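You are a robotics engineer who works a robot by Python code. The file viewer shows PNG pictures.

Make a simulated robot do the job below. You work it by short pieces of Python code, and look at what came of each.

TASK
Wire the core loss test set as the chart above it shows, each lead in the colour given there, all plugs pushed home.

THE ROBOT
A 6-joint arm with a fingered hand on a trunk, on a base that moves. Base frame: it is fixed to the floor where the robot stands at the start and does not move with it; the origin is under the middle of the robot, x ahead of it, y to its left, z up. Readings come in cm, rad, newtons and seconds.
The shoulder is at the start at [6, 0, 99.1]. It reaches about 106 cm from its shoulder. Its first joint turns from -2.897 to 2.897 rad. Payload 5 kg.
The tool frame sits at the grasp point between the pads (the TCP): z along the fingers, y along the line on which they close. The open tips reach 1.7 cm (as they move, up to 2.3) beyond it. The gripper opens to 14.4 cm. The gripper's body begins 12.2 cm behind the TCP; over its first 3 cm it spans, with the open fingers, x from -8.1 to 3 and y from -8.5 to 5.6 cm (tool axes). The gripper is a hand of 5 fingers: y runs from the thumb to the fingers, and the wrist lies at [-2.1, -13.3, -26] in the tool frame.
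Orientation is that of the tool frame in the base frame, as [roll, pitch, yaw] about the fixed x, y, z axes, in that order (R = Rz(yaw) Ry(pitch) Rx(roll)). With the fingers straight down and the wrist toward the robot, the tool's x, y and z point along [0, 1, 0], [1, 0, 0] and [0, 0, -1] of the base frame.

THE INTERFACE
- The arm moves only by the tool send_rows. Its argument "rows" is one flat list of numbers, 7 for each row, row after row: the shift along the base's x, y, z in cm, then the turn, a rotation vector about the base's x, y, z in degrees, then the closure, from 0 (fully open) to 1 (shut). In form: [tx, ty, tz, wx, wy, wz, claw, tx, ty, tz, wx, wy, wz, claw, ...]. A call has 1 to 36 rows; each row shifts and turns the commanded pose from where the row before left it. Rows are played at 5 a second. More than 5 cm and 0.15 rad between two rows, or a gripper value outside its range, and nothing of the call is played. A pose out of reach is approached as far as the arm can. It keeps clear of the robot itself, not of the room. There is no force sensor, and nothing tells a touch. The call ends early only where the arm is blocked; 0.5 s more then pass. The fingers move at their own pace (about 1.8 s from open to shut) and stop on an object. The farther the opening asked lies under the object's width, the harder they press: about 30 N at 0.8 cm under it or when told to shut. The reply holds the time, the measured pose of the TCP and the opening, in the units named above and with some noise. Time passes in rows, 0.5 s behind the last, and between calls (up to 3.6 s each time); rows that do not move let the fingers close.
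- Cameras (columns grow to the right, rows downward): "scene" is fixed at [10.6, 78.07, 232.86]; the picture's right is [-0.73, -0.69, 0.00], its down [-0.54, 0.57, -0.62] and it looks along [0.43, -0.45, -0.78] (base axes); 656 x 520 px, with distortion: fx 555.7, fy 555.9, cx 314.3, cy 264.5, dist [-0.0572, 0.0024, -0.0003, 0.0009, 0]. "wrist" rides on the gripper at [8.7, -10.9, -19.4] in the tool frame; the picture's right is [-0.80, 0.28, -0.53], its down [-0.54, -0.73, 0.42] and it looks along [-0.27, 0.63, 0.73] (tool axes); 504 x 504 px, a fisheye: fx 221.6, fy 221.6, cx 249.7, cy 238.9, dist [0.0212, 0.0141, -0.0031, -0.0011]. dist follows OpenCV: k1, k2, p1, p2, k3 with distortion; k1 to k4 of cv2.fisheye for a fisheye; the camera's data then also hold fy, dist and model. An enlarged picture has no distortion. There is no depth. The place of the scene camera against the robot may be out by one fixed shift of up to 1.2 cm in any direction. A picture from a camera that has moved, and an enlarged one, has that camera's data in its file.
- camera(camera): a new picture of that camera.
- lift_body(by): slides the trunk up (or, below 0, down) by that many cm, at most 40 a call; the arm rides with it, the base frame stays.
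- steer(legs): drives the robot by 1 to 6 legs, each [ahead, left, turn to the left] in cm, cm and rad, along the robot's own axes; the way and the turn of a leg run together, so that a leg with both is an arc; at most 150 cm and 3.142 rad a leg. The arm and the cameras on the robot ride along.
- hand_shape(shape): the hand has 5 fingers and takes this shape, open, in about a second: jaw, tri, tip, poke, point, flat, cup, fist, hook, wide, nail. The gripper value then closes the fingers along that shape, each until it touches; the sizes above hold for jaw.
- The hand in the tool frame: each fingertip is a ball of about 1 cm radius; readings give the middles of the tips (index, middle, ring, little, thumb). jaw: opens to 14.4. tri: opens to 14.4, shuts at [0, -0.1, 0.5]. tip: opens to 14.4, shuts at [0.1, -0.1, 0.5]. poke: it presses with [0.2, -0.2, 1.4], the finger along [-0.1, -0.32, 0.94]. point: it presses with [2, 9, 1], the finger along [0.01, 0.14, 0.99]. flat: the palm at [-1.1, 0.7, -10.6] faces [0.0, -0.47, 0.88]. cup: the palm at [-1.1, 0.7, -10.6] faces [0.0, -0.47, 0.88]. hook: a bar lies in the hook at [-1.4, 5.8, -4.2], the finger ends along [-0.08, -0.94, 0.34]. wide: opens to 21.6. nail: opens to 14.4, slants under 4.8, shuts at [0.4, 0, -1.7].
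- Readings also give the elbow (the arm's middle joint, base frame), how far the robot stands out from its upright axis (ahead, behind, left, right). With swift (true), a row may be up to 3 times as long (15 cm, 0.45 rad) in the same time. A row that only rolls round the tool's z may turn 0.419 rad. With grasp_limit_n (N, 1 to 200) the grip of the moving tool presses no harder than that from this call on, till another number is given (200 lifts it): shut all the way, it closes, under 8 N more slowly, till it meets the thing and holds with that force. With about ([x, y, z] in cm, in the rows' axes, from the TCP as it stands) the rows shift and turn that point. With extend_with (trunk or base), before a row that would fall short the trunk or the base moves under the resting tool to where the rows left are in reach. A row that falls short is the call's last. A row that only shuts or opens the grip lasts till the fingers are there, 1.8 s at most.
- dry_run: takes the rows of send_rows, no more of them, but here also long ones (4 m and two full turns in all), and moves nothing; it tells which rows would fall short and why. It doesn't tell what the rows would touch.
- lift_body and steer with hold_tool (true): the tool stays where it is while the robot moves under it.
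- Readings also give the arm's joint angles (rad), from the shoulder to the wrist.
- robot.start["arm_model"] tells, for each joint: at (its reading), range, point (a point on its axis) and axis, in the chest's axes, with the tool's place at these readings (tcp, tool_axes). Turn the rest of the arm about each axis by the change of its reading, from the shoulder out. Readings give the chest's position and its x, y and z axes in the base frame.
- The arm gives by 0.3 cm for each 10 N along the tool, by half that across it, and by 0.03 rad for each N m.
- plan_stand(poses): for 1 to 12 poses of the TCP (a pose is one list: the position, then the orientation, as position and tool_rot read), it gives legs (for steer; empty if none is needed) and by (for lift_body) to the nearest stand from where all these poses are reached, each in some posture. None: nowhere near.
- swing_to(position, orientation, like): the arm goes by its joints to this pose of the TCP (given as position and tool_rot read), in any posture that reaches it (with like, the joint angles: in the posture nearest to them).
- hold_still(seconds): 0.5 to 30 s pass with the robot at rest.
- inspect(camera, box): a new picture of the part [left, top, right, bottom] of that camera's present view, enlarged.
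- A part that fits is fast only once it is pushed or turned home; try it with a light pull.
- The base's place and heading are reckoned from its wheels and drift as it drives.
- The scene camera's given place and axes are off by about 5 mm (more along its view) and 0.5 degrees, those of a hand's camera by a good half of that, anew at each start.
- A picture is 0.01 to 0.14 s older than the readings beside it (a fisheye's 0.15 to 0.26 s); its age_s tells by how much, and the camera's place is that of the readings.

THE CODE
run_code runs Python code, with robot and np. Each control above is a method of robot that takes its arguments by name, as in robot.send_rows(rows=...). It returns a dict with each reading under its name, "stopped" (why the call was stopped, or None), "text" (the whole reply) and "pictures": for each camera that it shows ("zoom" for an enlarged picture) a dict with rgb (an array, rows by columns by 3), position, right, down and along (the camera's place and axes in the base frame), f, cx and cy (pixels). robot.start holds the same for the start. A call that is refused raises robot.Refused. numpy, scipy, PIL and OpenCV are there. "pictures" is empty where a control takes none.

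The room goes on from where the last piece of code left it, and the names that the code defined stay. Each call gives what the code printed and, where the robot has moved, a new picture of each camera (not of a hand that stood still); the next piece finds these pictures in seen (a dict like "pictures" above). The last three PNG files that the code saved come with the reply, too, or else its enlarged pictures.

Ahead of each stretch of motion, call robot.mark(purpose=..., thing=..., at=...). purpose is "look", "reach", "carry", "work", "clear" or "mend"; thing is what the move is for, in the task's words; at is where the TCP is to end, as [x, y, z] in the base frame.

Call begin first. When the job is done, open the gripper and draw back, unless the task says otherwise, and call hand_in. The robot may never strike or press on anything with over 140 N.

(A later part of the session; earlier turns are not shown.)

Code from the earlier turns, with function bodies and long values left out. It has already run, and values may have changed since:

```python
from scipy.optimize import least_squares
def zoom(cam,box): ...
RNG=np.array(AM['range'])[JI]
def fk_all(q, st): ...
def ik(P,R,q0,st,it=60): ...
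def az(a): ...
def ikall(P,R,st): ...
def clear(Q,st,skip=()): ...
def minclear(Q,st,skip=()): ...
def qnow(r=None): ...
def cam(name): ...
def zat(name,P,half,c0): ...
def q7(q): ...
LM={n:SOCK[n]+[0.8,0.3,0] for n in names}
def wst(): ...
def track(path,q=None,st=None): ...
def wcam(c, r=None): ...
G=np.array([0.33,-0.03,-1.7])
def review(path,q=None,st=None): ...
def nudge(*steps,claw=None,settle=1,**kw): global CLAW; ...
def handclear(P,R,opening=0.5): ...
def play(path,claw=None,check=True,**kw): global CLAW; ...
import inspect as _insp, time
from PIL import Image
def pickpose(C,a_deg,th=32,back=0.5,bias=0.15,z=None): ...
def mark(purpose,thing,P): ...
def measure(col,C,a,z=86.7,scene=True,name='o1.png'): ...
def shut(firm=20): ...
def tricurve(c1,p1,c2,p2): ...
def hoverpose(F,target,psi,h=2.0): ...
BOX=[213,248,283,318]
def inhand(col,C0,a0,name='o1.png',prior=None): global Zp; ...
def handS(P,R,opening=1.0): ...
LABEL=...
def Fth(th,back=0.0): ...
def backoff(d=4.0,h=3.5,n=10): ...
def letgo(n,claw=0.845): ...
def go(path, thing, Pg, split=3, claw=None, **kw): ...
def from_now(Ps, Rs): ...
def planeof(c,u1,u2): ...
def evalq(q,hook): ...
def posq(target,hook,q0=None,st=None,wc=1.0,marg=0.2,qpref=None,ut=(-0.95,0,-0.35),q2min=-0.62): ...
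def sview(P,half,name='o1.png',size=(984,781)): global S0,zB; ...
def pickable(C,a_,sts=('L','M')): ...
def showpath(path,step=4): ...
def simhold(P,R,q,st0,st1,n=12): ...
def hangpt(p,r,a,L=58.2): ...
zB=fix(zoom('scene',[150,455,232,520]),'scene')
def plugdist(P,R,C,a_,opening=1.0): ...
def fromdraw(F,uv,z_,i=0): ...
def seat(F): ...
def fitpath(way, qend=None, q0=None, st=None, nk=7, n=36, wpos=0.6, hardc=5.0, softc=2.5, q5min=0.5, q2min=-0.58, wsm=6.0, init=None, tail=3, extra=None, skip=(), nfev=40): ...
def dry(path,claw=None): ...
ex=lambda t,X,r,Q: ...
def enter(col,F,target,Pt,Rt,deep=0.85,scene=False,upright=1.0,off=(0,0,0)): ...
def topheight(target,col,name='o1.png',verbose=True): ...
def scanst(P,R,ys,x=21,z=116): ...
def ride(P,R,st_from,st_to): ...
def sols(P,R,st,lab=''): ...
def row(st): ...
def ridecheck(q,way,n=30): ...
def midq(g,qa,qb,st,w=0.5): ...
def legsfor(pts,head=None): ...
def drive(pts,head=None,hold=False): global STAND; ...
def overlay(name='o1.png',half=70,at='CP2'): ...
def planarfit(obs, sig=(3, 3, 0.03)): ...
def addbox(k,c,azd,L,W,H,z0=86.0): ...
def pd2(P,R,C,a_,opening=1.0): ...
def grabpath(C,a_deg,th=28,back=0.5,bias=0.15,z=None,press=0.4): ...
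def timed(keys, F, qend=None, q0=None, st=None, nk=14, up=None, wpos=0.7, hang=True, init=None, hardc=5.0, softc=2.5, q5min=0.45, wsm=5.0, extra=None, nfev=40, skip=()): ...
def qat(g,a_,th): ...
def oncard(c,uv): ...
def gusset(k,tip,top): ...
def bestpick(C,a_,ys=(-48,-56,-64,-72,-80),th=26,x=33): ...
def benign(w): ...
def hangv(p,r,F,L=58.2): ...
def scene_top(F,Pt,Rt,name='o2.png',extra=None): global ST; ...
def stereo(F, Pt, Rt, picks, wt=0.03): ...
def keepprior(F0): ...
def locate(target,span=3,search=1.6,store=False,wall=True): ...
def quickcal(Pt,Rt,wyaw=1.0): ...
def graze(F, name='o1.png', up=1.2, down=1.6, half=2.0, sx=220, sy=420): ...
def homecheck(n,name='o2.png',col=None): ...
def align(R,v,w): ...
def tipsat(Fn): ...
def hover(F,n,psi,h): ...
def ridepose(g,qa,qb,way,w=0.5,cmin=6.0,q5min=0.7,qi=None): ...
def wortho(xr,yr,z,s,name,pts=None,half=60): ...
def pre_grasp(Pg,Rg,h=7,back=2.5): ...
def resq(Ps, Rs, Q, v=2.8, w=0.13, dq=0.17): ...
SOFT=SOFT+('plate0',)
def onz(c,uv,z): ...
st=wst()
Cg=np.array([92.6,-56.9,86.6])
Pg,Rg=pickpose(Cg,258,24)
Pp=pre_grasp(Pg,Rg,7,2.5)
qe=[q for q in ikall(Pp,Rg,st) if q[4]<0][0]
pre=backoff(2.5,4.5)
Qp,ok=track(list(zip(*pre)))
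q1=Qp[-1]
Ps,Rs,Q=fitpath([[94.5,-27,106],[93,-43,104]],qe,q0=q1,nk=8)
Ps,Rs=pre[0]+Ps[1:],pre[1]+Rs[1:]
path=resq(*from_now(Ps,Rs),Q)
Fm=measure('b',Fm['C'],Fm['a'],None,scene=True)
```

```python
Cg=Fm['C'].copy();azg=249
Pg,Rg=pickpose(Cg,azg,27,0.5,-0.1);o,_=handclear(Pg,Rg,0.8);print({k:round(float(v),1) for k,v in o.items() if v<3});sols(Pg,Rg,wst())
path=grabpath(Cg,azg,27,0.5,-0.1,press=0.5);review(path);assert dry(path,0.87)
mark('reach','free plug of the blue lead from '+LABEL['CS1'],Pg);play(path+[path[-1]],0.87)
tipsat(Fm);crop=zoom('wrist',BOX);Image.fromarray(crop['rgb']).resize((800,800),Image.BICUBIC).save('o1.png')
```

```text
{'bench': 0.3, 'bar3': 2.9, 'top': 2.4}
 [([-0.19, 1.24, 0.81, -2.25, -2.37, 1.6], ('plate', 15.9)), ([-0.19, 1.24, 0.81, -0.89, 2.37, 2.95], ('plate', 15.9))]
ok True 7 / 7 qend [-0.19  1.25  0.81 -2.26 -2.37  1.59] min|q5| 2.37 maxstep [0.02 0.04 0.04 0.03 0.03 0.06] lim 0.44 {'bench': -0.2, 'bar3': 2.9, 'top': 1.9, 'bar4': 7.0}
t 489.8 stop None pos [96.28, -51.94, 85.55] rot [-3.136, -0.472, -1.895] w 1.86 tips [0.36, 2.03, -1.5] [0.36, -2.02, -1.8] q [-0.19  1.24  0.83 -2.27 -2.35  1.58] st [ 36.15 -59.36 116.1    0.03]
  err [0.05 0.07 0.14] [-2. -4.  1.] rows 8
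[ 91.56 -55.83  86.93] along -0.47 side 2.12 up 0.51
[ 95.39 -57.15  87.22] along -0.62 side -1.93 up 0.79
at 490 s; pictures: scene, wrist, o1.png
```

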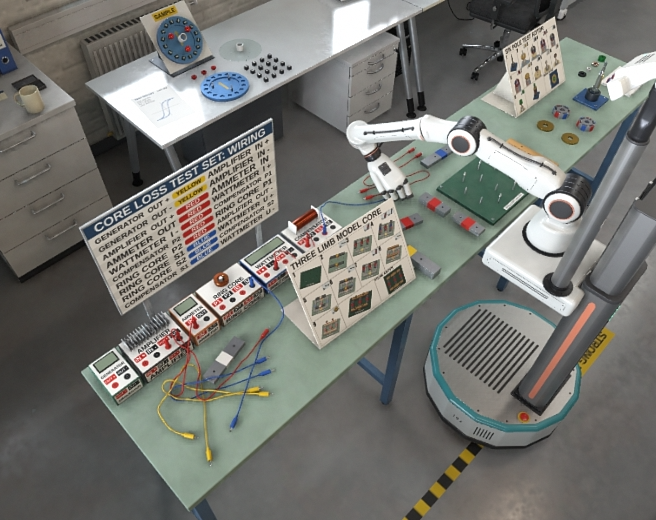

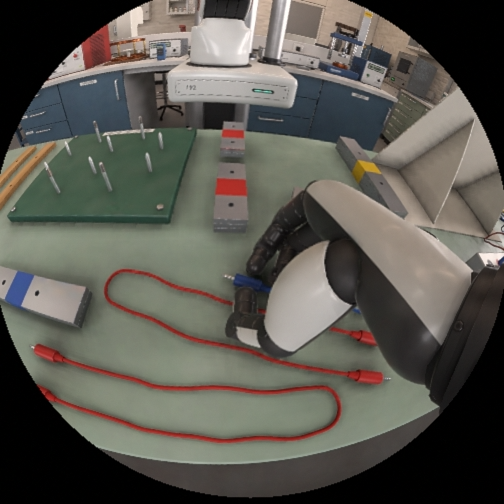

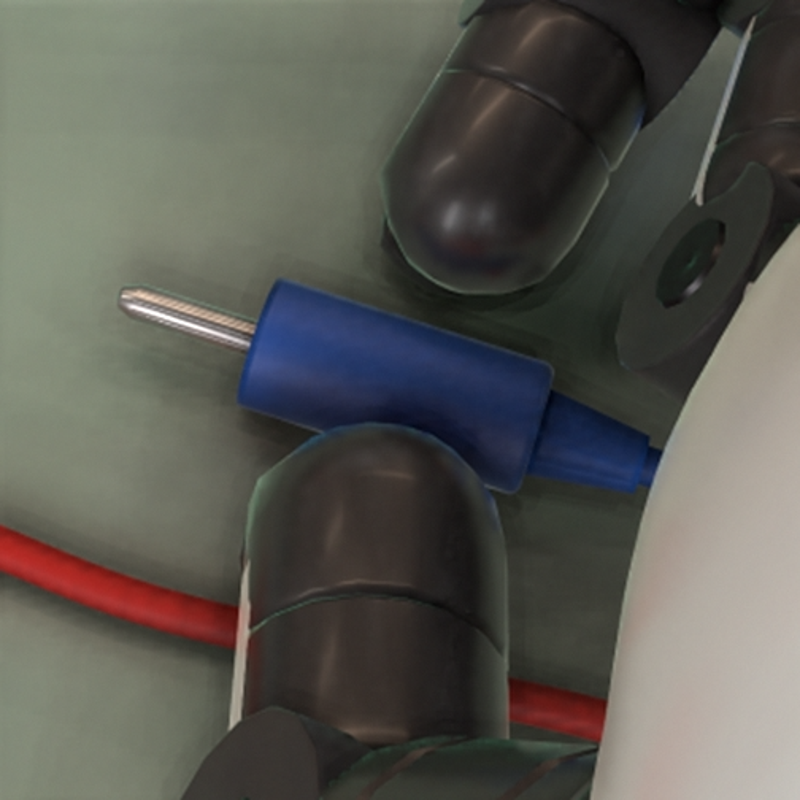

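```python
shut(15)
mark('carry','blue plug to '+LABEL['U-'],LM['U-']+[0,0,3])
nudge(*[[0,0,.8]]*4,claw=1.0)
F=inhand('b',Fth(28,.1)['C'],Fth(28,.1)['a']);seat(F)
```

```text
t 491.3 stop None pos [96.33, -51.94, 85.56] rot [-3.134, -0.473, -1.896] w 0.46 tips [0.54, 0.88, -1.62] [0.53, -1.69, -1.8] q [-0.19  1.24  0.83 -2.27 -2.35  1.58] st [ 36.16 -59.37 116.09   0.03]
t 492.2 stop None pos [96.23, -51.93, 85.55] rot [-3.134, -0.473, -1.896] w 0.27 tips [0.54, 0.88, -1.62] [0.36, -1.71, -1.7] q [-0.19  1.24  0.83 -2.27 -2.35  1.58] st [ 36.16 -59.37 116.09   0.03]
t 493.6 stop None pos [96.19, -51.96, 88.76] rot [-3.138, -0.47, -1.891] w 0.15 tips [0.45, 0.93, -1.51] [0.29, -1.66, -1.68] q [-0.19  1.18  0.85 -2.23 -2.41  1.62] st [ 36.18 -59.36 116.08   0.03]
C [ 0.35 -0.3  -0.84] a [ 0.9  -0.06  0.43] theta 25.5 tip [ 2.83 -0.45  0.34] rms 0.22 {'side': 28, 'rel': 12, 'pin': 14, 'tip': 1, 'front': 18, 'frontp': 11, 'rear': 1, 'rearin': 19} [  4.43 -25.62   2.32   0.02]
tips along/perp (index, thumb) [-0.27, 0.65, -0.34, 0.73]
at 494 s; pictures: scene, wrist, o1.png
```

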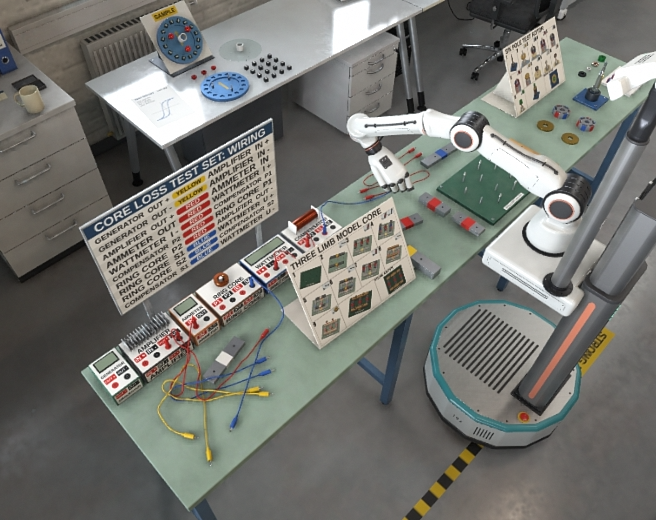

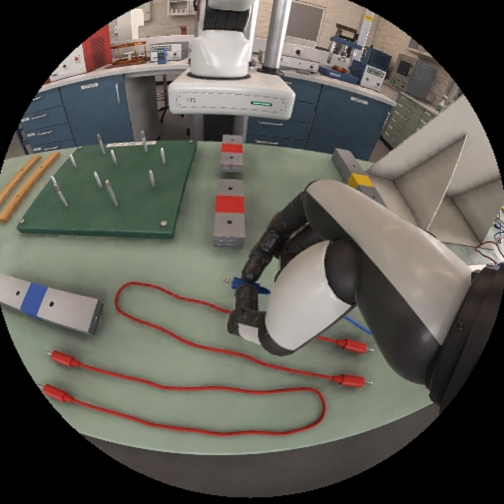

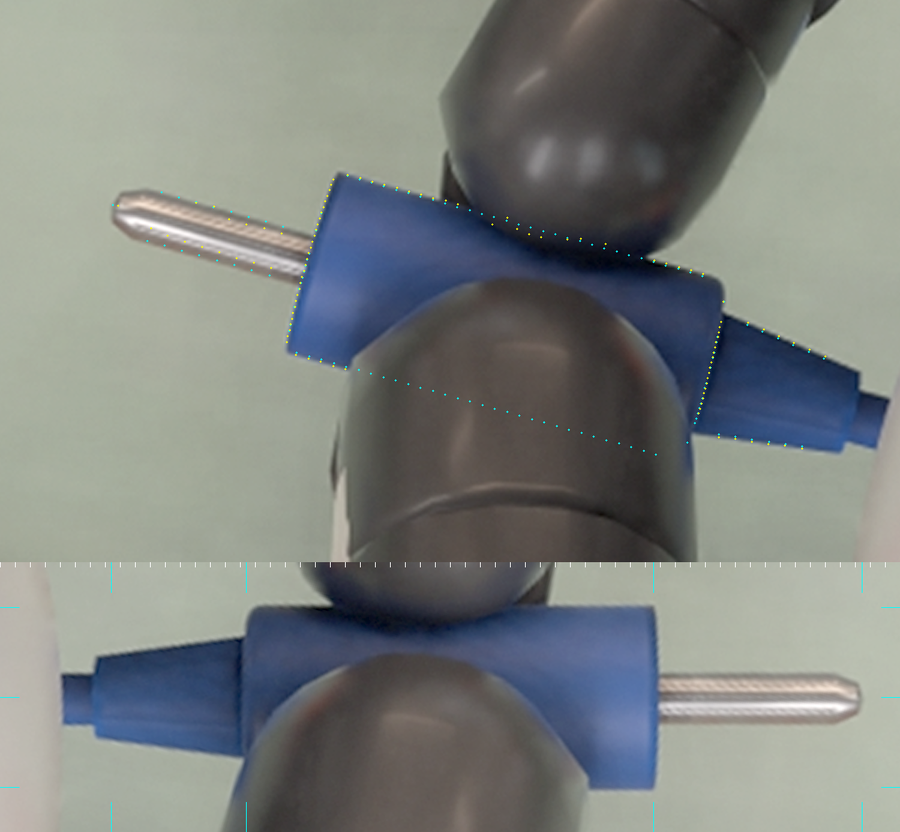

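```python
sview([95,2,93],42,'o1.png')
for psi in (50,60,70,78,85):
    P,R=hoverpose(F,'U-',psi,-1.4);o,pl=handclear(P,R,0.4);print(psi,{k:round(float(v),1) for k,v in o.items() if v<6},{k:round(float(v),1) for k,v in pl.items() if v<3})
    for y in (15,25,35,45): sols(P,R,[21,y,116,0],'   y=%d'%y)
```

```text
50 {'chart': 2.7, 'boxes': -0.6, 'bench': 5.3, 'toroid': -0.1, 'coil': 4.5, 'pRS2': 1.1, 'pCP1': 4.1, 'pI-': -0.8} {'RP2': 2.3, 'RS1': 1.8, 'I+': 0.2, 'I-': -0.5, 'U+': 0.4, 'U-': 0.1}
   y=15 [([-0.11, 1.35, 0.67, 2.48, -1.84, -1.78], ('card', 2.0)), ([-0.11, 1.35, 0.67, -1.83, 1.84, 0.2], ('card', 2.0))]
   y=25 [([0.03, 1.33, 0.71, 2.34, -1.68, -1.87], ('chart', 2.7)), ([0.02, 1.33, 0.71, -1.81, 1.68, 0.26], ('chart', 2.7))]
   y=35 [([0.16, 1.38, 0.61, 2.25, -1.54, -2.01], ('chart', 2.7)), ([0.16, 1.38, 0.61, -1.8, 1.54, 0.23], ('chart', 2.7))]
   y=45 []
60 {'chart': 3.9, 'boxes': -0.6, 'bench': 5.3, 'toroid': 4.1, 'coil': 5.1, 'pRS2': 0.3, 'pCP1': 4.5, 'pI-': -0.4} {'RP2': -0.5, 'RS1': -0.7, 'RS2': 2.1, 'I+': -0.6, 'I-': 0.2, 'U+': 0.9, 'U-': 0.1}
   y=15 [([-0.12, 1.16, 1.03, 2.27, -1.6, -1.76], ('card', 2.3)), ([-0.12, 1.16, 1.03, -1.82, 1.6, 0.44], ('card', 2.3))]
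   y=25 [([0.02, 1.15, 1.06, 2.12, -1.45, -1.82], ('chart', 3.9)), ([0.02, 1.15, 1.06, -1.85, 1.45, 0.49], ('chart', 3.9))]
   y=35 [([0.17, 1.18, 1.0, 2.01, -1.31, -1.92], ('chart', 3.9)), ([0.17, 1.18, 1.0, -1.86, 1.31, 0.49], ('chart', 3.9))]
   y=45 [([0.3, 1.27, 0.82, 1.94, -1.17, -2.07], ('chart', 3.9)), ([0.3, 1.27, 0.82, -1.84, 1.17, 0.43], ('chart', 3.9))]
70 {'chart': 4.7, 'boxes': 0.2, 'bench': 5.3, 'coil': 5.8, 'pRS2': 0.7, 'pCP1': 4.8, 'pI-': -0.2} {'RP2': 2.2, 'RS1': 1.8, 'RS2': 2.8, 'I+': 0.1, 'I-': 0.5, 'U+': 0.4, 'U-': 0.1}
   y=15 [([-0.12, 1.04, 1.28, 2.05, -1.4, -1.72], ('card', 2.3)), ([-0.12, 1.04, 1.28, -1.89, 1.4, 0.62], ('card', 2.3))]
   y=25 [([0.03, 1.03, 1.3, 1.89, -1.26, -1.76], ('card', 3.4)), ([0.03, 1.03, 1.3, -1.95, 1.26, 0.68], ('card', 3.4))]
   y=35 [([0.19, 1.05, 1.25, 1.75, -1.12, -1.83], ('card', 4.5)), ([0.19, 1.05, 1.25, -2.0, 1.12, 0.7], ('card', 4.5))]
   y=45 [([0.33, 1.13, 1.11, 1.66, -0.98, -1.94], ('chart', 4.7)), ([0.33, 1.13, 1.11, -2.01, 0.98, 0.68], ('chart', 4.7))]
78 {'chart': 5.5, 'boxes': 0.7, 'bench': 5.3, 'pRS2': 1.7, 'pCP1': 5.1, 'pI-': 0.1} {'I+': 0.6, 'I-': 1.3, 'U+': 0.0, 'U-': 0.1}
   y=15 [([-0.11, 0.95, 1.45, 1.86, -1.27, -1.68], ('card', 1.4)), ([-0.11, 0.95, 1.45, -1.99, 1.27, 0.76], ('card', 1.4))]
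   y=25 [([0.05, 0.95, 1.46, 1.68, -1.14, -1.7], ('card', 2.5)), ([0.05, 0.95, 1.46, -2.08, 1.14, 0.83], ('card', 2.5))]
   y=35 [([0.21, 0.98, 1.4, 1.52, -1.0, -1.74], ('card', 2.7)), ([0.21, 0.98, 1.4, -2.16, 1.0, 0.87], ('card', 3.1))]
   y=45 [([0.36, 1.05, 1.26, 1.4, -0.86, -1.82], ('card', 2.9)), ([0.36, 1.05, 1.26, -2.19, 0.85, 0.87], ('card', 3.7))]
85 {'card': 4.6, 'boxes': 0.7, 'bench': 5.3, 'pRS2': 2.3, 'pCP1': 5.3, 'pI-': -0.3} {'I+': 0.5, 'I-': 1.3, 'U+': -0.2, 'U-': 0.1}
   y=15 [([-0.09, 0.89, 1.58, 1.67, -1.17, -1.62], ('card', -0.3)), ([-0.09, 0.89, 1.58, -2.11, 1.17, 0.88], ('card', 0.4))]
   y=25 [([0.08, 0.89, 1.58, 1.48, -1.05, -1.62], ('card', -0.3)), ([0.08, 0.89, 1.58, -2.23, 1.05, 0.96], ('card', 0.9))]
   y=35 [([0.24, 0.92, 1.51, 1.3, -0.92, -1.64], ('card', -0.2)), ([0.24, 0.92, 1.51, -2.33, 0.92, 1.02], ('card', 1.1))]
   y=45 [([0.4, 0.99, 1.37, 1.14, -0.77, -1.69], ('card', -0.1)), ([0.4, 0.99, 1.37, -2.4, 0.77, 1.06], ('card', 1.1))]
at 494 s; pictures: o1.png
```

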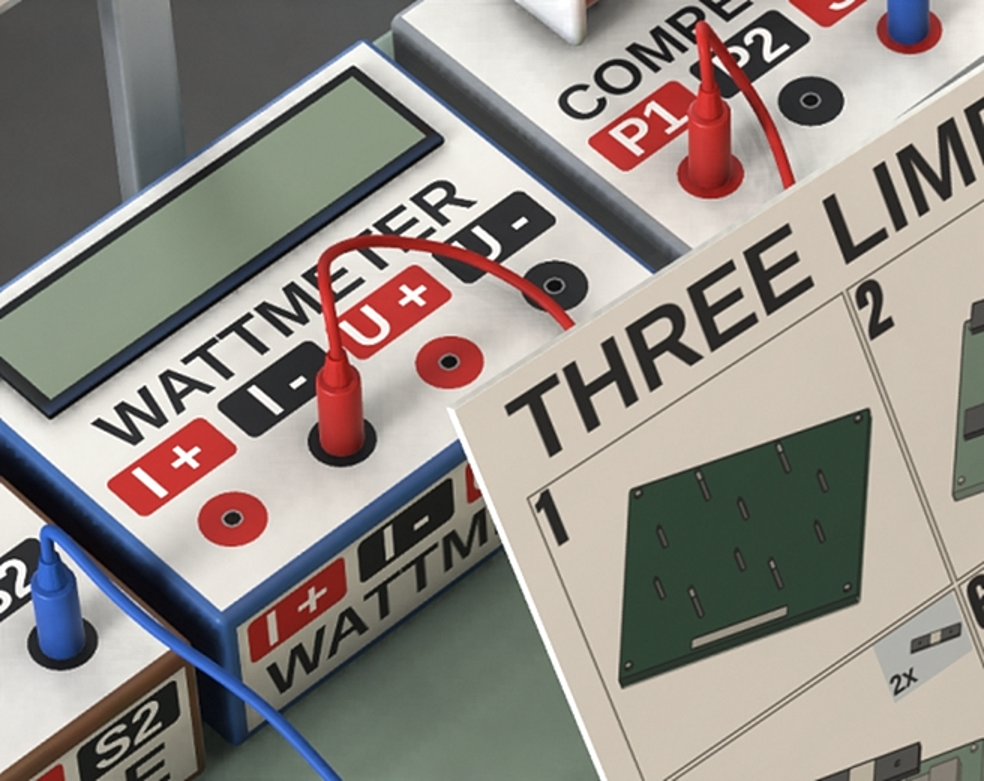

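```python
st0=np.array(wst());s1=np.array([21,-35,st0[2],0.]);s2=np.array([21,29,st0[2],0.])
Ph,Rh=hoverpose(F,'U-',76,2.6);qb=[q for q in ikall(Ph,Rh,list(s2)) if q[4]<0][0];print(qb)
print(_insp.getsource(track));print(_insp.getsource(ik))
def holdq(q,sa,sb,n=12):
    p,r,*_=fk_all(q,sa);Q=[np.array(q)];cl=[]
    for t in np.linspace(0,1,n)[1:]:
        s=list(np.array(sa)*(1-t)+np.array(sb)*t);qq,ok=track([(p,r)],Q[-1],s);assert ok;Q.append(qq[-1]);cl.append(minclear(qq[-1:],s,SOFT))
    return np.array(Q),min(cl,key=lambda x:x[1])
for w in (0.3,0.5,0.7):
    qr=ridepose(np.array([94,-46,120.]),qnow(),qb,[s1,s2],w)
    p,r,*_=fk_all(qr,s1);print('  pin',(r@F['a']).round(2),'z',r[:,2].round(2))
    Qh,c=holdq(qr,s1,st0);print('  at R',Qh[-1],c)
```

```text
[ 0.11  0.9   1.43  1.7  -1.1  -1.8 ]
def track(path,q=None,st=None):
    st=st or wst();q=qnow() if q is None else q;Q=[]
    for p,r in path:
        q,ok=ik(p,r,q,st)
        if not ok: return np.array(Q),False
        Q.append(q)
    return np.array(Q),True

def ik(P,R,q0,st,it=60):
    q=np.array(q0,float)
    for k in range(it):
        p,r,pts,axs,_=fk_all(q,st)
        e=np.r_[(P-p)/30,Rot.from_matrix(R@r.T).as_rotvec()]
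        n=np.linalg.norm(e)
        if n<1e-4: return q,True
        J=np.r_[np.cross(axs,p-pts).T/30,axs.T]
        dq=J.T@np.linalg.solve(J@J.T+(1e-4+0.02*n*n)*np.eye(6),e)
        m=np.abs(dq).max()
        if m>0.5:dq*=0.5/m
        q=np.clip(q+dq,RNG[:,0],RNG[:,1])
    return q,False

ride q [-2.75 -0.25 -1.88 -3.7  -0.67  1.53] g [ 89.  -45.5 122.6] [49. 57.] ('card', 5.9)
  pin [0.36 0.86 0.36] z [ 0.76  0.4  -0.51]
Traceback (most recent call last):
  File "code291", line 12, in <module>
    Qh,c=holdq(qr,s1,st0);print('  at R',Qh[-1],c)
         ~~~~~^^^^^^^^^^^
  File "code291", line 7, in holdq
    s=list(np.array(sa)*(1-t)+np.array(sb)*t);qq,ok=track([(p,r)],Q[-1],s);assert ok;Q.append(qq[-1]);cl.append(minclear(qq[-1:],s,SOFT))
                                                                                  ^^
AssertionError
at 494 s; pictures: none, as the robot has not moved
```

```python
def q_for(g,w3,s,q3=(0,0.7,1.2)):
    f=least_squares(lambda x:(lambda p,r,*_:p+r@G-g)(*fk_all(np.r_[x,w3],s)),q3,bounds=([-1.5,-0.55,0.4],[1.5,1.6,2.7]));return np.r_[f.x,w3],np.sqrt(2*f.cost)
print(RNG.round(2).tolist(),qnow())
qa=qnow()
for t in (0,0.15,0.3,0.5,0.7,0.85,1.0):
  for q5 in (None,-0.9,-1.6):
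    w3=(qa*(1-t)+qb*t)[3:].copy()
    if q5: w3[1]=q5
    q,e=q_for(np.array([94,-46,120.]),w3,s1);p,r,*_=fk_all(q,s1)
    print(t,q.round(2),'e %.1f'%e,'pin',(r@F['a']).round(1),'z',r[:,2].round(1),'y',r[:,1].round(1),ridecheck(q,[s1,s2]))
```

```text
[[-2.86, 2.86], [-1.47, 2.06], [0.03, 2.57], [-2.86, 2.86], [-2.86, 2.86], [-3.0, 3.0]] [-0.19  1.18  0.85 -2.23 -2.41  1.62]
0 [ 0.1   0.89  0.48 -2.23 -2.41  1.62] e 0.0 pin [-0.5 -0.8 -0.3] z [ 0.3 -0.4 -0.8] y [-0.6  0.6 -0.5] ('card', 7.8)
0 [ 0.3   0.27  1.55 -2.23 -0.9   1.62] e 0.0 pin [-0.5  0.3 -0.8] z [ 0.4 -0.3 -0.9] y [ 0.6  0.8 -0. ] ('card', 9.6)
0 [ 0.27  0.55  1.06 -2.23 -1.6   1.62] e 0.0 pin [-0.7 -0.2 -0.7] z [ 0.3 -0.3 -0.9] y [ 0.1  1.  -0.3] ('chart', 9.7)
0.15 [ 0.39  0.77  0.79 -1.64 -2.21  1.1 ] e 0.0 pin [-0.2 -0.5 -0.9] z [ 0.6  0.3 -0.8] y [-0.6  0.8 -0.2] ('card', 8.6)
0.15 [ 0.41  0.23  1.74 -1.64 -0.9   1.1 ] e 0.0 pin [-0.3  0.5 -0.8] z [ 0.6 -0.1 -0.8] y [0.6 0.8 0.3] ('card', 8.6)
0.15 [ 0.46  0.51  1.31 -1.64 -1.6   1.1 ] e 0.0 pin [-0.5  0.1 -0.9] z [ 0.6  0.1 -0.8] y [-0.   1.   0.1] ('card', 11.1)
0.3 [ 0.57  0.66  1.38 -1.05 -2.02  0.59] e 0.0 pin [ 0.   0.2 -1. ] z [ 0.8  0.5 -0.3] y [-0.4  0.9  0.3] ('card', 0.0)
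0.3 [ 0.42  0.19  1.96 -1.05 -0.9   0.59] e 0.0 pin [-0.1  0.6 -0.8] z [ 0.7 -0.1 -0.7] y [0.5 0.7 0.5] ('card', 6.7)
0.3 [ 0.55  0.45  1.7  -1.05 -1.6   0.59] e 0.0 pin [-0.1  0.4 -0.9] z [ 0.9  0.2 -0.5] y [0.  0.9 0.5] ('card', 4.4)
0.5 [ 0.45  0.43  2.09 -0.26 -1.75 -0.09] e 0.0 pin [ 0.5  0.4 -0.8] z [ 1.  -0.2 -0. ] y [0.1 0.8 0.5] ('gusR', -1.4)
0.5 [ 0.29  0.14  2.18 -0.26 -0.9  -0.09] e 0.0 pin [ 0.3  0.5 -0.8] z [ 0.8 -0.3 -0.5] y [0.6 0.5 0.6] ('card', 5.0)
0.5 [ 0.42  0.36  2.13 -0.26 -1.6  -0.09] e 0.0 pin [ 0.4  0.4 -0.8] z [ 1.  -0.2 -0.1] y [0.2 0.8 0.6] ('gusR', 0.6)
0.7 [ 0.09  0.32  2.24  0.52 -1.49 -0.77] e 0.0 pin [ 0.6 -0.  -0.8] z [ 0.7 -0.7 -0. ] y [0.6 0.6 0.5] ('card', -2.0)
0.7 [ 0.07  0.14  2.2   0.52 -0.9  -0.77] e 0.0 pin [ 0.4  0.3 -0.9] z [ 0.7 -0.6 -0.4] y [0.7 0.4 0.5] ('card', 2.7)
0.7 [ 0.1   0.36  2.24  0.52 -1.6  -0.77] e 0.0 pin [ 0.6 -0.1 -0.8] z [ 0.7 -0.7  0.1] y [0.6 0.7 0.4] ('card', -2.0)
0.85 [-0.12  0.31  2.1   1.11 -1.3  -1.29] e 0.0 pin [ 0.4 -0.1 -0.9] z [ 0.4 -0.9 -0.1] y [0.9 0.3 0.4] ('card', -2.0)
0.85 [-0.07  0.18  2.08  1.11 -0.9  -1.29] e 0.0 pin [ 0.3  0.2 -0.9] z [ 0.4 -0.8 -0.5] y [0.9 0.2 0.4] ('card', 2.0)
0.85 [-0.12  0.43  2.09  1.11 -1.6  -1.29] e 0.0 pin [ 0.4 -0.4 -0.8] z [ 0.4 -0.9  0.1] y [0.9 0.4 0.3] ('card', -2.0)
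1.0 [-0.18  0.31  1.84  1.7  -1.1  -1.8 ] e 0.0 pin [ 0.2  0.  -1. ] z [ 0.1 -0.9 -0.4] y [1.  0.  0.2] ('card', 2.9)
1.0 [-0.12  0.23  1.87  1.7  -0.9  -1.8 ] e 0.0 pin [ 0.2  0.2 -1. ] z [ 0.2 -0.8 -0.6] y [1.  0.  0.3] ('card', 6.0)
1.0 [-0.24  0.55  1.75  1.7  -1.6  -1.8 ] e 0.0 pin [ 0.1 -0.5 -0.9] z [ 0. -1.  0.] y [1.  0.  0.1] ('card', -0.5)
at 494 s; pictures: none, as the robot has not moved
```

```python
qr,e=q_for(np.array([95,-46,121.]),np.array([1.72,-0.9,-1.8]),s1);print(qr,ridecheck(qr,[s1,s2]))
Qh,c=holdq(qr,s1,st0);print(Qh[[0,4,8,-1]],c);qR=Qh[-1]
Ps,Rs,Q=fitpath([[94,-54,100],[95,-50,112]],qR,nk=9,q5min=0.7,wpos=0.5)
path=resq(*from_now(Ps,Rs),Q,v=3.0,w=0.13,dq=0.2);review(path);showpath(path,3);print(len(path),dry(path,1.0))
top=LM['CS1']+[0,0,3.6]
print([round(float(np.linalg.norm(p+r@(F['C']-2.3*F['a'])-top))) for p,r in path[::2]])
print([(-r@F['a']).round(1).tolist() for p,r in path[::4]])
# the way down at the left stand
Ps3,Rs3,Q3=fitpath([[96,6,109]],qb,q0=qr,st=list(s2),nk=7);print(minclear(Q3,list(s2),SOFT),{k:round(float(v.min()),1) for k,v in clear(Q3,list(s2)).items() if v.min()<6})
```

```text
[-0.12  0.24  1.83  1.72 -0.9  -1.8 ] ('card', 7.0)
[[-0.12  0.24  1.83  1.72 -0.9  -1.8 ]
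 [-0.34  0.19  1.9   1.88 -1.12 -1.72]
 [-0.57  0.2   1.89  2.07 -1.36 -1.63]
 [-0.73  0.24  1.83  2.21 -1.53 -1.56]] ('card', 7.6)
cost 19.9 pos err 1.2
ok True 47 / 47 qend [-0.73  0.24  1.83  2.21 -1.53 -1.56] min|q5| 1.53 maxstep [0.09 0.03 0.09 0.15 0.07 0.1 ] lim 0.12 {'card': 0.6, 'bench': 3.3, 'bar3': 4.5, 'plate': 4.9, 'top': 5.4, 'bar4': 6.7, 'bar6': 7.3}
[ 93. -56.  90.] [248.  26.] [-0.18  1.18  0.85 -2.21 -2.4   1.61]
[ 93. -56.  92.] [237.  13.] [-0.07  1.09  0.95 -2.05 -2.29  1.5 ]
[ 94. -56.  94.] [225.  -0.] [ 0.06  1.    1.09 -1.86 -2.17  1.36]
[ 94. -55.  96.] [214. -12.] [ 0.17  0.92  1.27 -1.65 -2.06  1.23]
[ 94. -55.  98.] [203. -23.] [ 0.27  0.85  1.49 -1.42 -1.98  1.08]
[ 94. -54. 100.] [192. -35.] [ 0.34  0.77  1.74 -1.16 -1.92  0.89]
[ 94. -53. 103.] [184. -52.] [ 0.35  0.67  2.02 -0.83 -1.92  0.64]
[ 95. -52. 106.] [184. -69.] [ 0.28  0.59  2.24 -0.47 -2.    0.33]
[ 95. -51. 108.] [185. -82.] [ 0.18  0.56  2.36 -0.13 -2.13  0.04]
[ 96. -51. 110.] [182. -93.] [ 0.04  0.56  2.42  0.2  -2.25 -0.24]
[ 96. -50. 112.] [ 171. -102.] [-0.16  0.54  2.45  0.57 -2.28 -0.53]
[ 96. -49. 114.] [ 154. -107.] [-0.41  0.5   2.42  1.   -2.19 -0.82]
[ 95. -48. 117.] [ 134. -102.] [-0.64  0.43  2.3   1.43 -1.99 -1.1 ]
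[ 95. -48. 119.] [117. -87.] [-0.74  0.36  2.12  1.74 -1.8  -1.3 ]
[ 95. -47. 120.] [102. -69.] [-0.76  0.3   1.96  2.   -1.65 -1.45]
[ 95. -46. 121.] [ 92. -54.] [-0.73  0.24  1.84  2.19 -1.54 -1.55]
47 True
[39, 38, 38, 38, 38, 38, 38, 38, 38, 39, 39, 39, 39, 39, 39, 39, 38, 39, 39, 40, 40, 41, 41, 41]
[[0.3, 0.9, -0.0], [0.6, 0.8, 0.3], [0.7, 0.4, 0.5], [0.8, -0.0, 0.6], [0.6, -0.5, 0.6], [0.3, -0.7, 0.7], [-0.2, -0.6, 0.8], [-0.5, -0.3, 0.8], [-0.7, 0.1, 0.7], [-0.5, 0.3, 0.8], [-0.4, 0.2, 0.9], [-0.3, -0.2, 1.0]]
cost 0.4 pos err 0.0
('card', 2.9) {'chart': 4.8, 'card': 2.9, 'boxes': 4.7, 'pRS2': 4.3, 'pCP1': 5.0, 'pI-': 1.8}
at 494 s; pictures: scene, wrist
```

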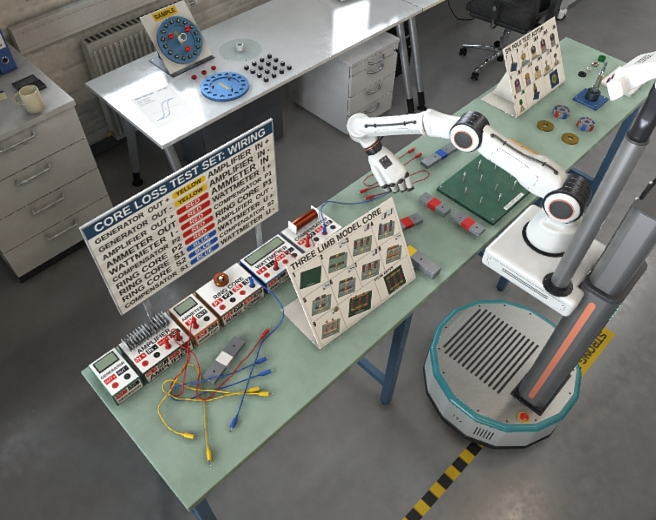

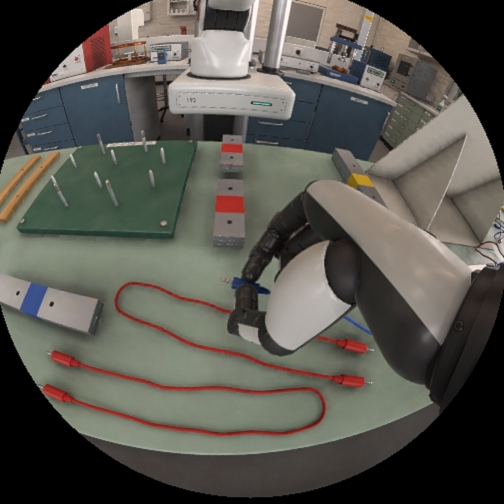

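```python
res_={}
for t,q5 in ((0.1,-1.6),(0.2,-1.3),(0.3,-1.0)):
    w3=(qa*(1-t)+qb*t)[3:].copy();w3[1]=q5
    qr,e=q_for(np.array([95,-46,119.]),w3,s1);Qh,c=holdq(qr,s1,st0);qR=Qh[-1];print('ride',qr,ridecheck(qr,[s1,s2]),'at R',qR,c)
    A=fitpath([[94,-54,102]],qR,nk=7,q5min=0.7,wpos=0.5);print('  ',minclear(A[2],list(st0),SOFT),len(resq(A[0],A[1],A[2],v=3.2,dq=0.2)))
    B_=fitpath([[95,15,119],[96,6,110]],qb,q0=qr,st=list(s2),nk=9,q5min=0.7,wpos=0.35);print('  ',minclear(B_[2][:-12],list(s2),SOFT),len(resq(B_[0],B_[1],B_[2],v=3.2,dq=0.2)));print(B_[2][::12].round(2))
    res_[t]=(qr,qR,A,B_)
```

```text
ride [ 0.4   0.56  1.17 -1.84 -1.6   1.27] ('chart', 10.1) at R [-0.06  0.07  1.84 -1.99 -1.05  1.25] ('card', 19.3)
cost 1.8 pos err 0.0
   ('plate', 15.8) 14
cost 19.5 pos err 2.0
   ('card', 4.5) 32
[[ 0.4   0.56  1.17 -1.84 -1.6   1.27]
 [ 0.52  0.35  1.76 -1.21 -1.2   0.68]
 [ 0.39  0.26  2.05 -0.4  -0.87  0.07]
 [ 0.21  0.29  2.02  0.56 -0.7  -0.56]
 [ 0.13  0.4   1.83  1.44 -0.71 -1.17]
 [ 0.12  0.55  1.6   1.92 -0.85 -1.6 ]
 [ 0.1   0.73  1.45  1.99 -1.02 -1.8 ]
 [ 0.11  0.86  1.42  1.81 -1.09 -1.82]]
ride [ 0.48  0.4   1.6  -1.44 -1.3   0.93] ('card', 8.6) at R [-0.02 -0.08  2.2  -1.3  -0.76  0.66] ('card', 20.8)
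cost 3.4 pos err 0.1
   ('plate', 15.8) 19
cost 13.8 pos err 1.9
   ('card', 4.9) 26
[[ 0.48  0.4   1.6  -1.44 -1.3   0.93]
 [ 0.46  0.28  2.   -0.7  -1.09  0.38]
 [ 0.27  0.26  2.1   0.15 -0.93 -0.18]
 [ 0.11  0.34  1.98  1.   -0.88 -0.73]
 [ 0.06  0.47  1.77  1.62 -0.94 -1.21]
 [ 0.07  0.63  1.56  1.9  -1.06 -1.55]
 [ 0.08  0.77  1.45  1.91 -1.13 -1.72]
 [ 0.1   0.86  1.43  1.77 -1.12 -1.78]]
ride [ 0.44  0.26  1.91 -1.05 -1.    0.59] ('card', 6.3) at R [-0.19 -0.17  2.4  -0.33 -0.57 -0.11] ('card', 19.9)
cost 6.1 pos err 0.1
   ('plate', 15.8) 23
cost 9.6 pos err 0.9
   ('card', 4.9) 26
[[ 0.44  0.26  1.91 -1.05 -1.    0.59]
 [ 0.32  0.19  2.11 -0.21 -0.83  0.23]
 [ 0.18  0.21  2.09  0.6  -0.77 -0.17]
 [ 0.09  0.32  1.95  1.28 -0.84 -0.63]
 [ 0.06  0.47  1.75  1.73 -0.97 -1.08]
 [ 0.06  0.64  1.55  1.93 -1.1  -1.43]
 [ 0.07  0.78  1.45  1.91 -1.15 -1.65]
 [ 0.1   0.87  1.43  1.77 -1.13 -1.76]]
at 494 s; pictures: none, as the robot has not moved
```

```python
qr,qR,A,B_=res_[0.2]
path=resq(*from_now(A[0],A[1]),A[2],v=3.2,dq=0.2);review(path);assert dry(path,1.0)
mark('carry','blue plug to '+LABEL['U-'],Ph);play(path,1.0)
drive([s1],head=0.0,hold=True)
print(qnow(),qr);assert np.abs(qnow()-qr).max()<0.12,'posture differs'
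print(ridecheck(qnow(),[np.array(wst()),s2]))
drive([s2],head=0.0)
F=inhand('b',F['C'],F['a']);seat(F)
```

```text
ok True 19 / 19 qend [-0.02 -0.08  2.2  -1.3  -0.76  0.66] min|q5| 0.76 maxstep [0.04 0.08 0.1  0.09 0.12 0.07] lim 0.36 {'bench': 3.6, 'bar3': 4.6, 'top': 5.6}
t 497.7 stop None pos [98.75, -41.02, 118.05] rot [2.702, 0.638, 2.652] w 0.1 tips [0.45, 0.93, -1.51] [0.42, -1.61, -1.68] q [-0.02 -0.09  2.21 -1.3  -0.77  0.67] st [ 36.21 -59.33 116.04   0.03]
  err [-0.11 -0.14 -0.03] [3. 1. 1.] rows 19
legs [[-12.156, 26.549, 0.012]]
t 504.1 stop None pos [99.27, -41.8, 117.96] rot [2.706, 0.642, 2.657] w 0.05 tips [0.45, 0.93, -1.51] [0.42, -1.61, -1.68] q [ 0.48  0.4   1.6  -1.44 -1.31  0.93] st [ 23.45 -34.15 116.15   0.05]
stand 10 [ 21.36 -35.9  116.05   0.  ]
[ 0.48  0.4   1.6  -1.44 -1.31  0.93] [ 0.48  0.4   1.6  -1.44 -1.3   0.93]
('card', 8.6)
legs [[-0.316, 64.901, -0.002]]
t 507.8 stop None pos [96.52, 22.06, 118.05] rot [2.704, 0.643, 2.654] w 0.05 tips [0.45, 0.93, -1.51] [0.42, -1.61, -1.68] q [ 0.48  0.4   1.6  -1.44 -1.3   0.93] st [ 20.75  29.62 116.06   0.04]
stand 11 [ 21.49  27.93 115.97  -0.  ]
C [ 0.33 -0.26 -0.82] a [ 0.92 -0.03  0.39] theta 23.2 tip [ 2.85 -0.35  0.27] rms 0.15 {'side': 10, 'rel': 12, 'pin': 15, 'tip': 1, 'front': 14, 'frontp': 11, 'rear': 1, 'rearin': 16} [ 5.11  4.91  2.07 -0.06]
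tips along/perp (index, thumb) [-0.2, 0.68, -0.21, 0.83]
at 509 s; pictures: scene, wrist, o1.png
```

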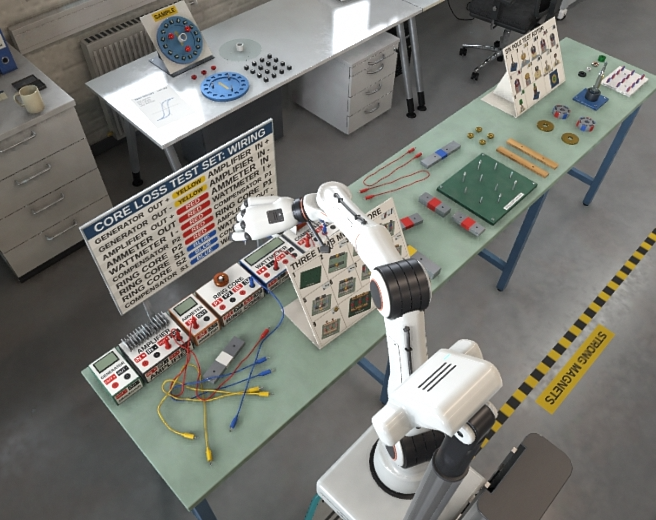

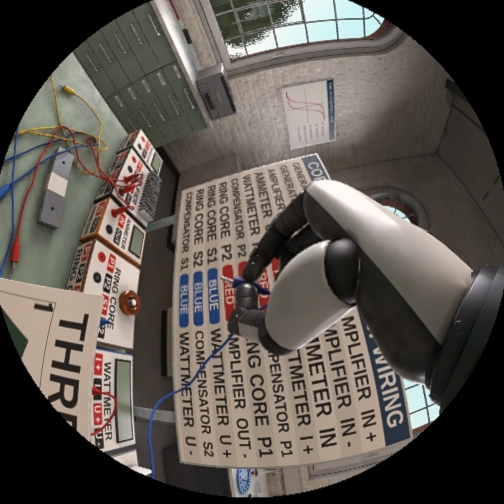

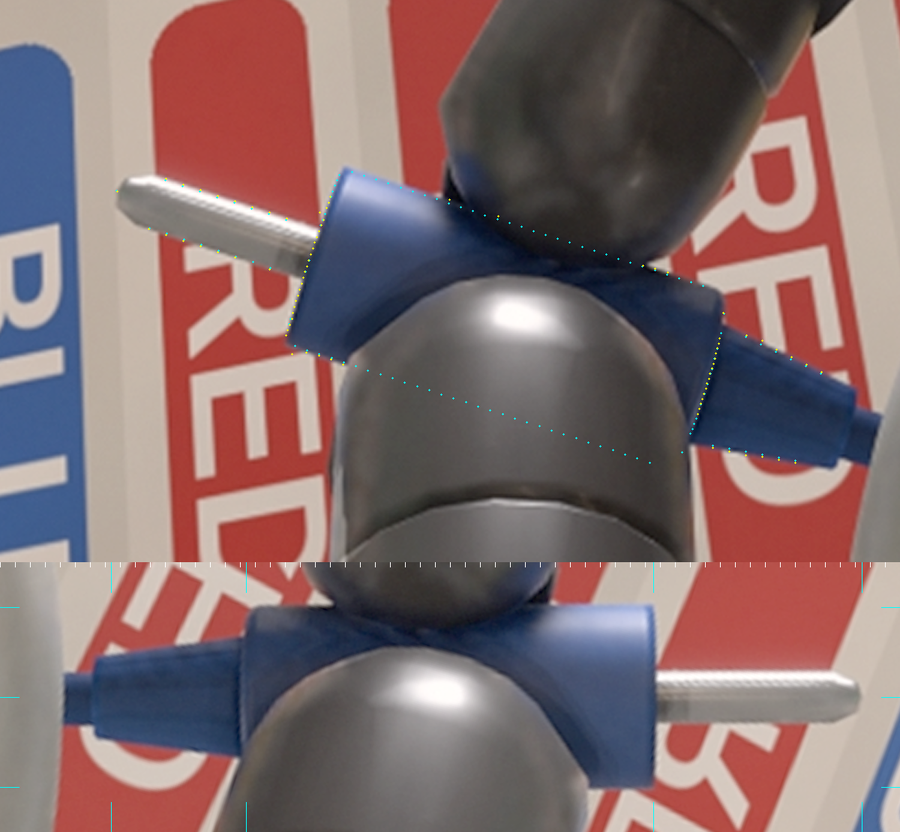

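```python
overlay('o1.png',half=90,at='RS1')
Pt,Rt,obs=locate('RP1',span=5,search=2.5,store=True)
```

```text
pnp ['MO', 'RP1', 'RP2', 'G+', 'G-', 'AI+', 'AI-'] e 0.29 shift [-0.18  0.48  0.  ]
at 509 s; pictures: o1.png
```

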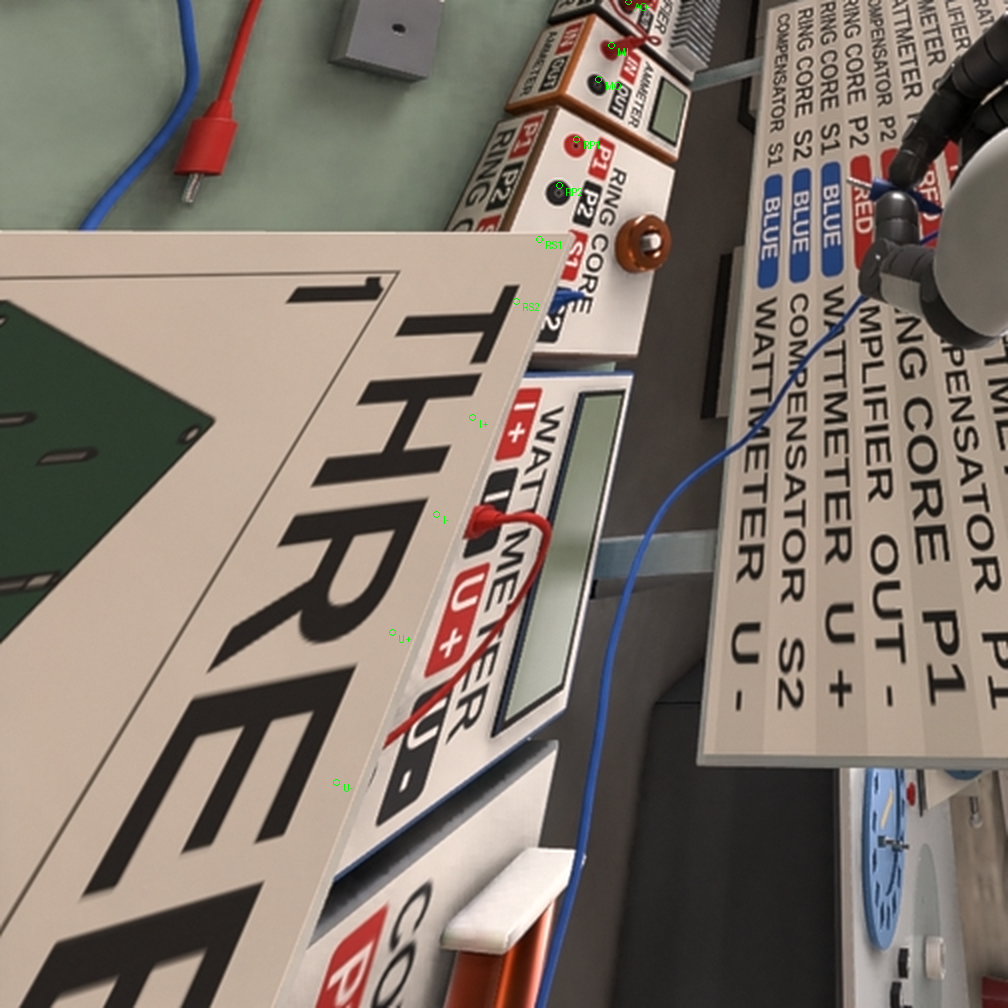

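```python
quickcal(Pt,Rt)
Wf=wcam(cam('wrist'));cw=wcam(zat('wrist',LM['RS1'],90,Wf));k=cw['rgb'].shape[0]/1008
pw=[np.array(p)*k for p in [(498,515),(525,518),(545,535),(541,568),(515,607),(480,650),(432,700),(386,745)]]
ps=[np.array(p)*656/984 for p in [(333,350),(326,300),(325,262),(345,246),(385,241),(440,248),(500,270),(540,298),(572,326)]]
ARC=tricurve(cw,pw,zB,ps);print(ARC.round(1))
for psi in (70,76):
    P,R=hoverpose(F,'U-',psi,-1.4);S,r_=handS(P,R,0.3);print(psi,'thumb',S[6:11].round(1).tolist());print([round(float((np.linalg.norm(S-a[:3],axis=1)-r_).min()),1) for a in ARC])
```

```text
stand 11 [ 0.31 -4.49 -0.1   0.    0.   -0.05] [ 21.41  29.02 115.97  -0.01]
[[ 86.9   7.6 108.6   0. ]
 [ 97.9   5.3  96.8   0. ]
 [ 99.3   4.3  96.8   0. ]
 [ 98.2   3.5  98.1   0. ]
 [100.6   1.5  94.5   0. ]
 [ 99.6   0.4  94.2   0. ]
 [ 98.3  -0.5  93.8   0. ]
 [ 98.2  -1.7  92.1   0. ]]
70 thumb [[96.1, -1.0, 93.7], [94.7, -0.2, 94.0], [93.4, 0.6, 94.4], [93.4, 2.8, 95.1], [93.5, 5.0, 95.7]]
[8.2, 1.2, 1.9, 1.8, 1.6, 1.2, 1.0, 0.9]
76 thumb [[96.0, -1.1, 93.7], [94.5, -0.4, 94.0], [93.1, 0.2, 94.4], [92.9, 2.4, 95.1], [92.8, 4.6, 95.7]]
[6.9, 1.6, 1.8, 1.7, 1.4, 0.8, 0.8, 0.8]
at 509 s; pictures: 1413_zoom.png
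```

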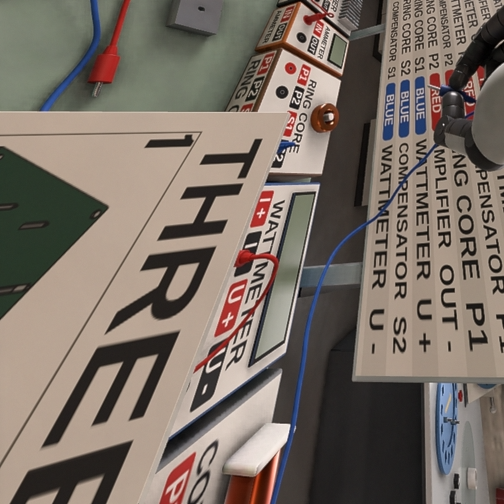

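```python
Ph,Rh=hover(F,'U-',75,2.6);qb=[q for q in ikall(Ph,Rh,wst()) if q[4]<0][0];print(qb)
Ps,Rs,Q=fitpath([[96,13,118],[98,3,111],[98.5,-2,103]],qb,nk=10,q5min=0.7,wpos=0.4)
path=resq(*from_now(Ps,Rs),Q,v=3.0,dq=0.19);review(path);showpath(path,2);print(len(path),dry(path,1.0))
Qt,_=track(path);c=clear(Qt,wst());print(c['card'].round(1),c['chart'].round(1),c['pI-'].round(1))
```

```text
[ 0.09  0.91  1.41  1.74 -1.15 -1.83]
cost 15.0 pos err 1.0
ok True 38 / 38 qend [ 0.09  0.91  1.41  1.74 -1.15 -1.83] min|q5| 0.68 maxstep [0.04 0.07 0.1  0.17 0.08 0.14] lim 0.47 {'chart': 4.6, 'card': 3.5, 'boxes': 4.1, 'coil': 6.8, 'pRS2': 3.8, 'pCP1': 4.6, 'pI-': 1.6}
[ 95.  17. 119.] [164. -42.] [ 0.49  0.4   1.62 -1.41 -1.29  0.92]
[ 96.  17. 119.] [155. -44.] [ 0.5   0.37  1.74 -1.21 -1.22  0.81]
[ 96.  16. 119.] [144. -45.] [ 0.49  0.34  1.87 -0.96 -1.15  0.69]
[ 96.  14. 118.] [130. -43.] [ 0.46  0.3   1.98 -0.68 -1.07  0.55]
[ 97.  13. 118.] [113. -36.] [ 0.41  0.28  2.06 -0.37 -0.98  0.4 ]
[ 97.  11. 117.] [ 94. -24.] [ 0.34  0.27  2.09 -0.04 -0.9   0.25]
[ 97.  10. 117.] [75. -7.] [ 0.27  0.27  2.09  0.31 -0.82  0.09]
[ 97.   9. 116.] [57.  7.] [ 0.21  0.28  2.05  0.65 -0.75 -0.06]
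[ 97.   7. 115.] [43. 17.] [ 0.18  0.3   1.99  0.99 -0.7  -0.23]
[ 97.   6. 114.] [31. 22.] [ 0.17  0.34  1.9   1.33 -0.68 -0.39]
[ 98.   4. 112.] [22. 23.] [ 0.17  0.41  1.79  1.67 -0.71 -0.56]
[ 98.   1. 109.] [17. 15.] [ 0.18  0.53  1.61  2.   -0.84 -0.81]
[ 99.  -1. 106.] [22. -0.] [ 0.17  0.66  1.45  2.14 -0.99 -1.06]
[ 99.  -1. 105.] [ 31. -15.] [ 0.15  0.74  1.36  2.17 -1.09 -1.24]
[ 99.  -1. 103.] [ 41. -28.] [ 0.13  0.8   1.31  2.13 -1.15 -1.4 ]
[ 98.  -2. 102.] [ 51. -40.] [ 0.12  0.84  1.31  2.05 -1.17 -1.53]
[ 98.  -2. 100.] [ 60. -51.] [ 0.11  0.88  1.34  1.95 -1.17 -1.64]
[98. -2. 99.] [ 69. -60.] [ 0.1   0.9   1.38  1.83 -1.16 -1.75]
[98. -2. 98.] [ 74. -66.] [ 0.09  0.91  1.41  1.75 -1.15 -1.82]
38 True
[8.6 8.  7.4 6.8 6.2 5.7 5.3 5.  4.8 4.7 4.7 4.7 4.8 4.9 5.1 5.  5.  5.
 5.  4.9 4.8 4.7 4.9 5.3 5.1 5.  5.  5.  4.8 4.5 4.2 3.9 3.7 3.7 3.5 3.6
 3.7 3.7] [12.1 12.2 12.4 12.4 12.4 12.3 12.  11.8 11.5 11.2 11.  10.8 10.7 10.5
 10.5 10.5 10.5 10.5 10.5 10.4 10.2 10.   9.4  8.6  7.9  7.2  6.5  5.9
  5.4  5.   4.8  4.6  4.6  4.6  4.7  4.7  4.7  4.7] [19.9 19.6 19.1 18.7 18.3 17.9 17.5 17.1 16.7 16.4 16.  15.6 15.2 14.8
 14.4 14.  13.6 13.1 12.6 11.9 11.   9.7  8.   6.7  5.9  5.3  4.8  4.4
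  4.   3.8  3.7  3.6  3.2  2.8  2.3  1.8  1.6  1.6]
at 509 s; pictures: scene, wrist
```

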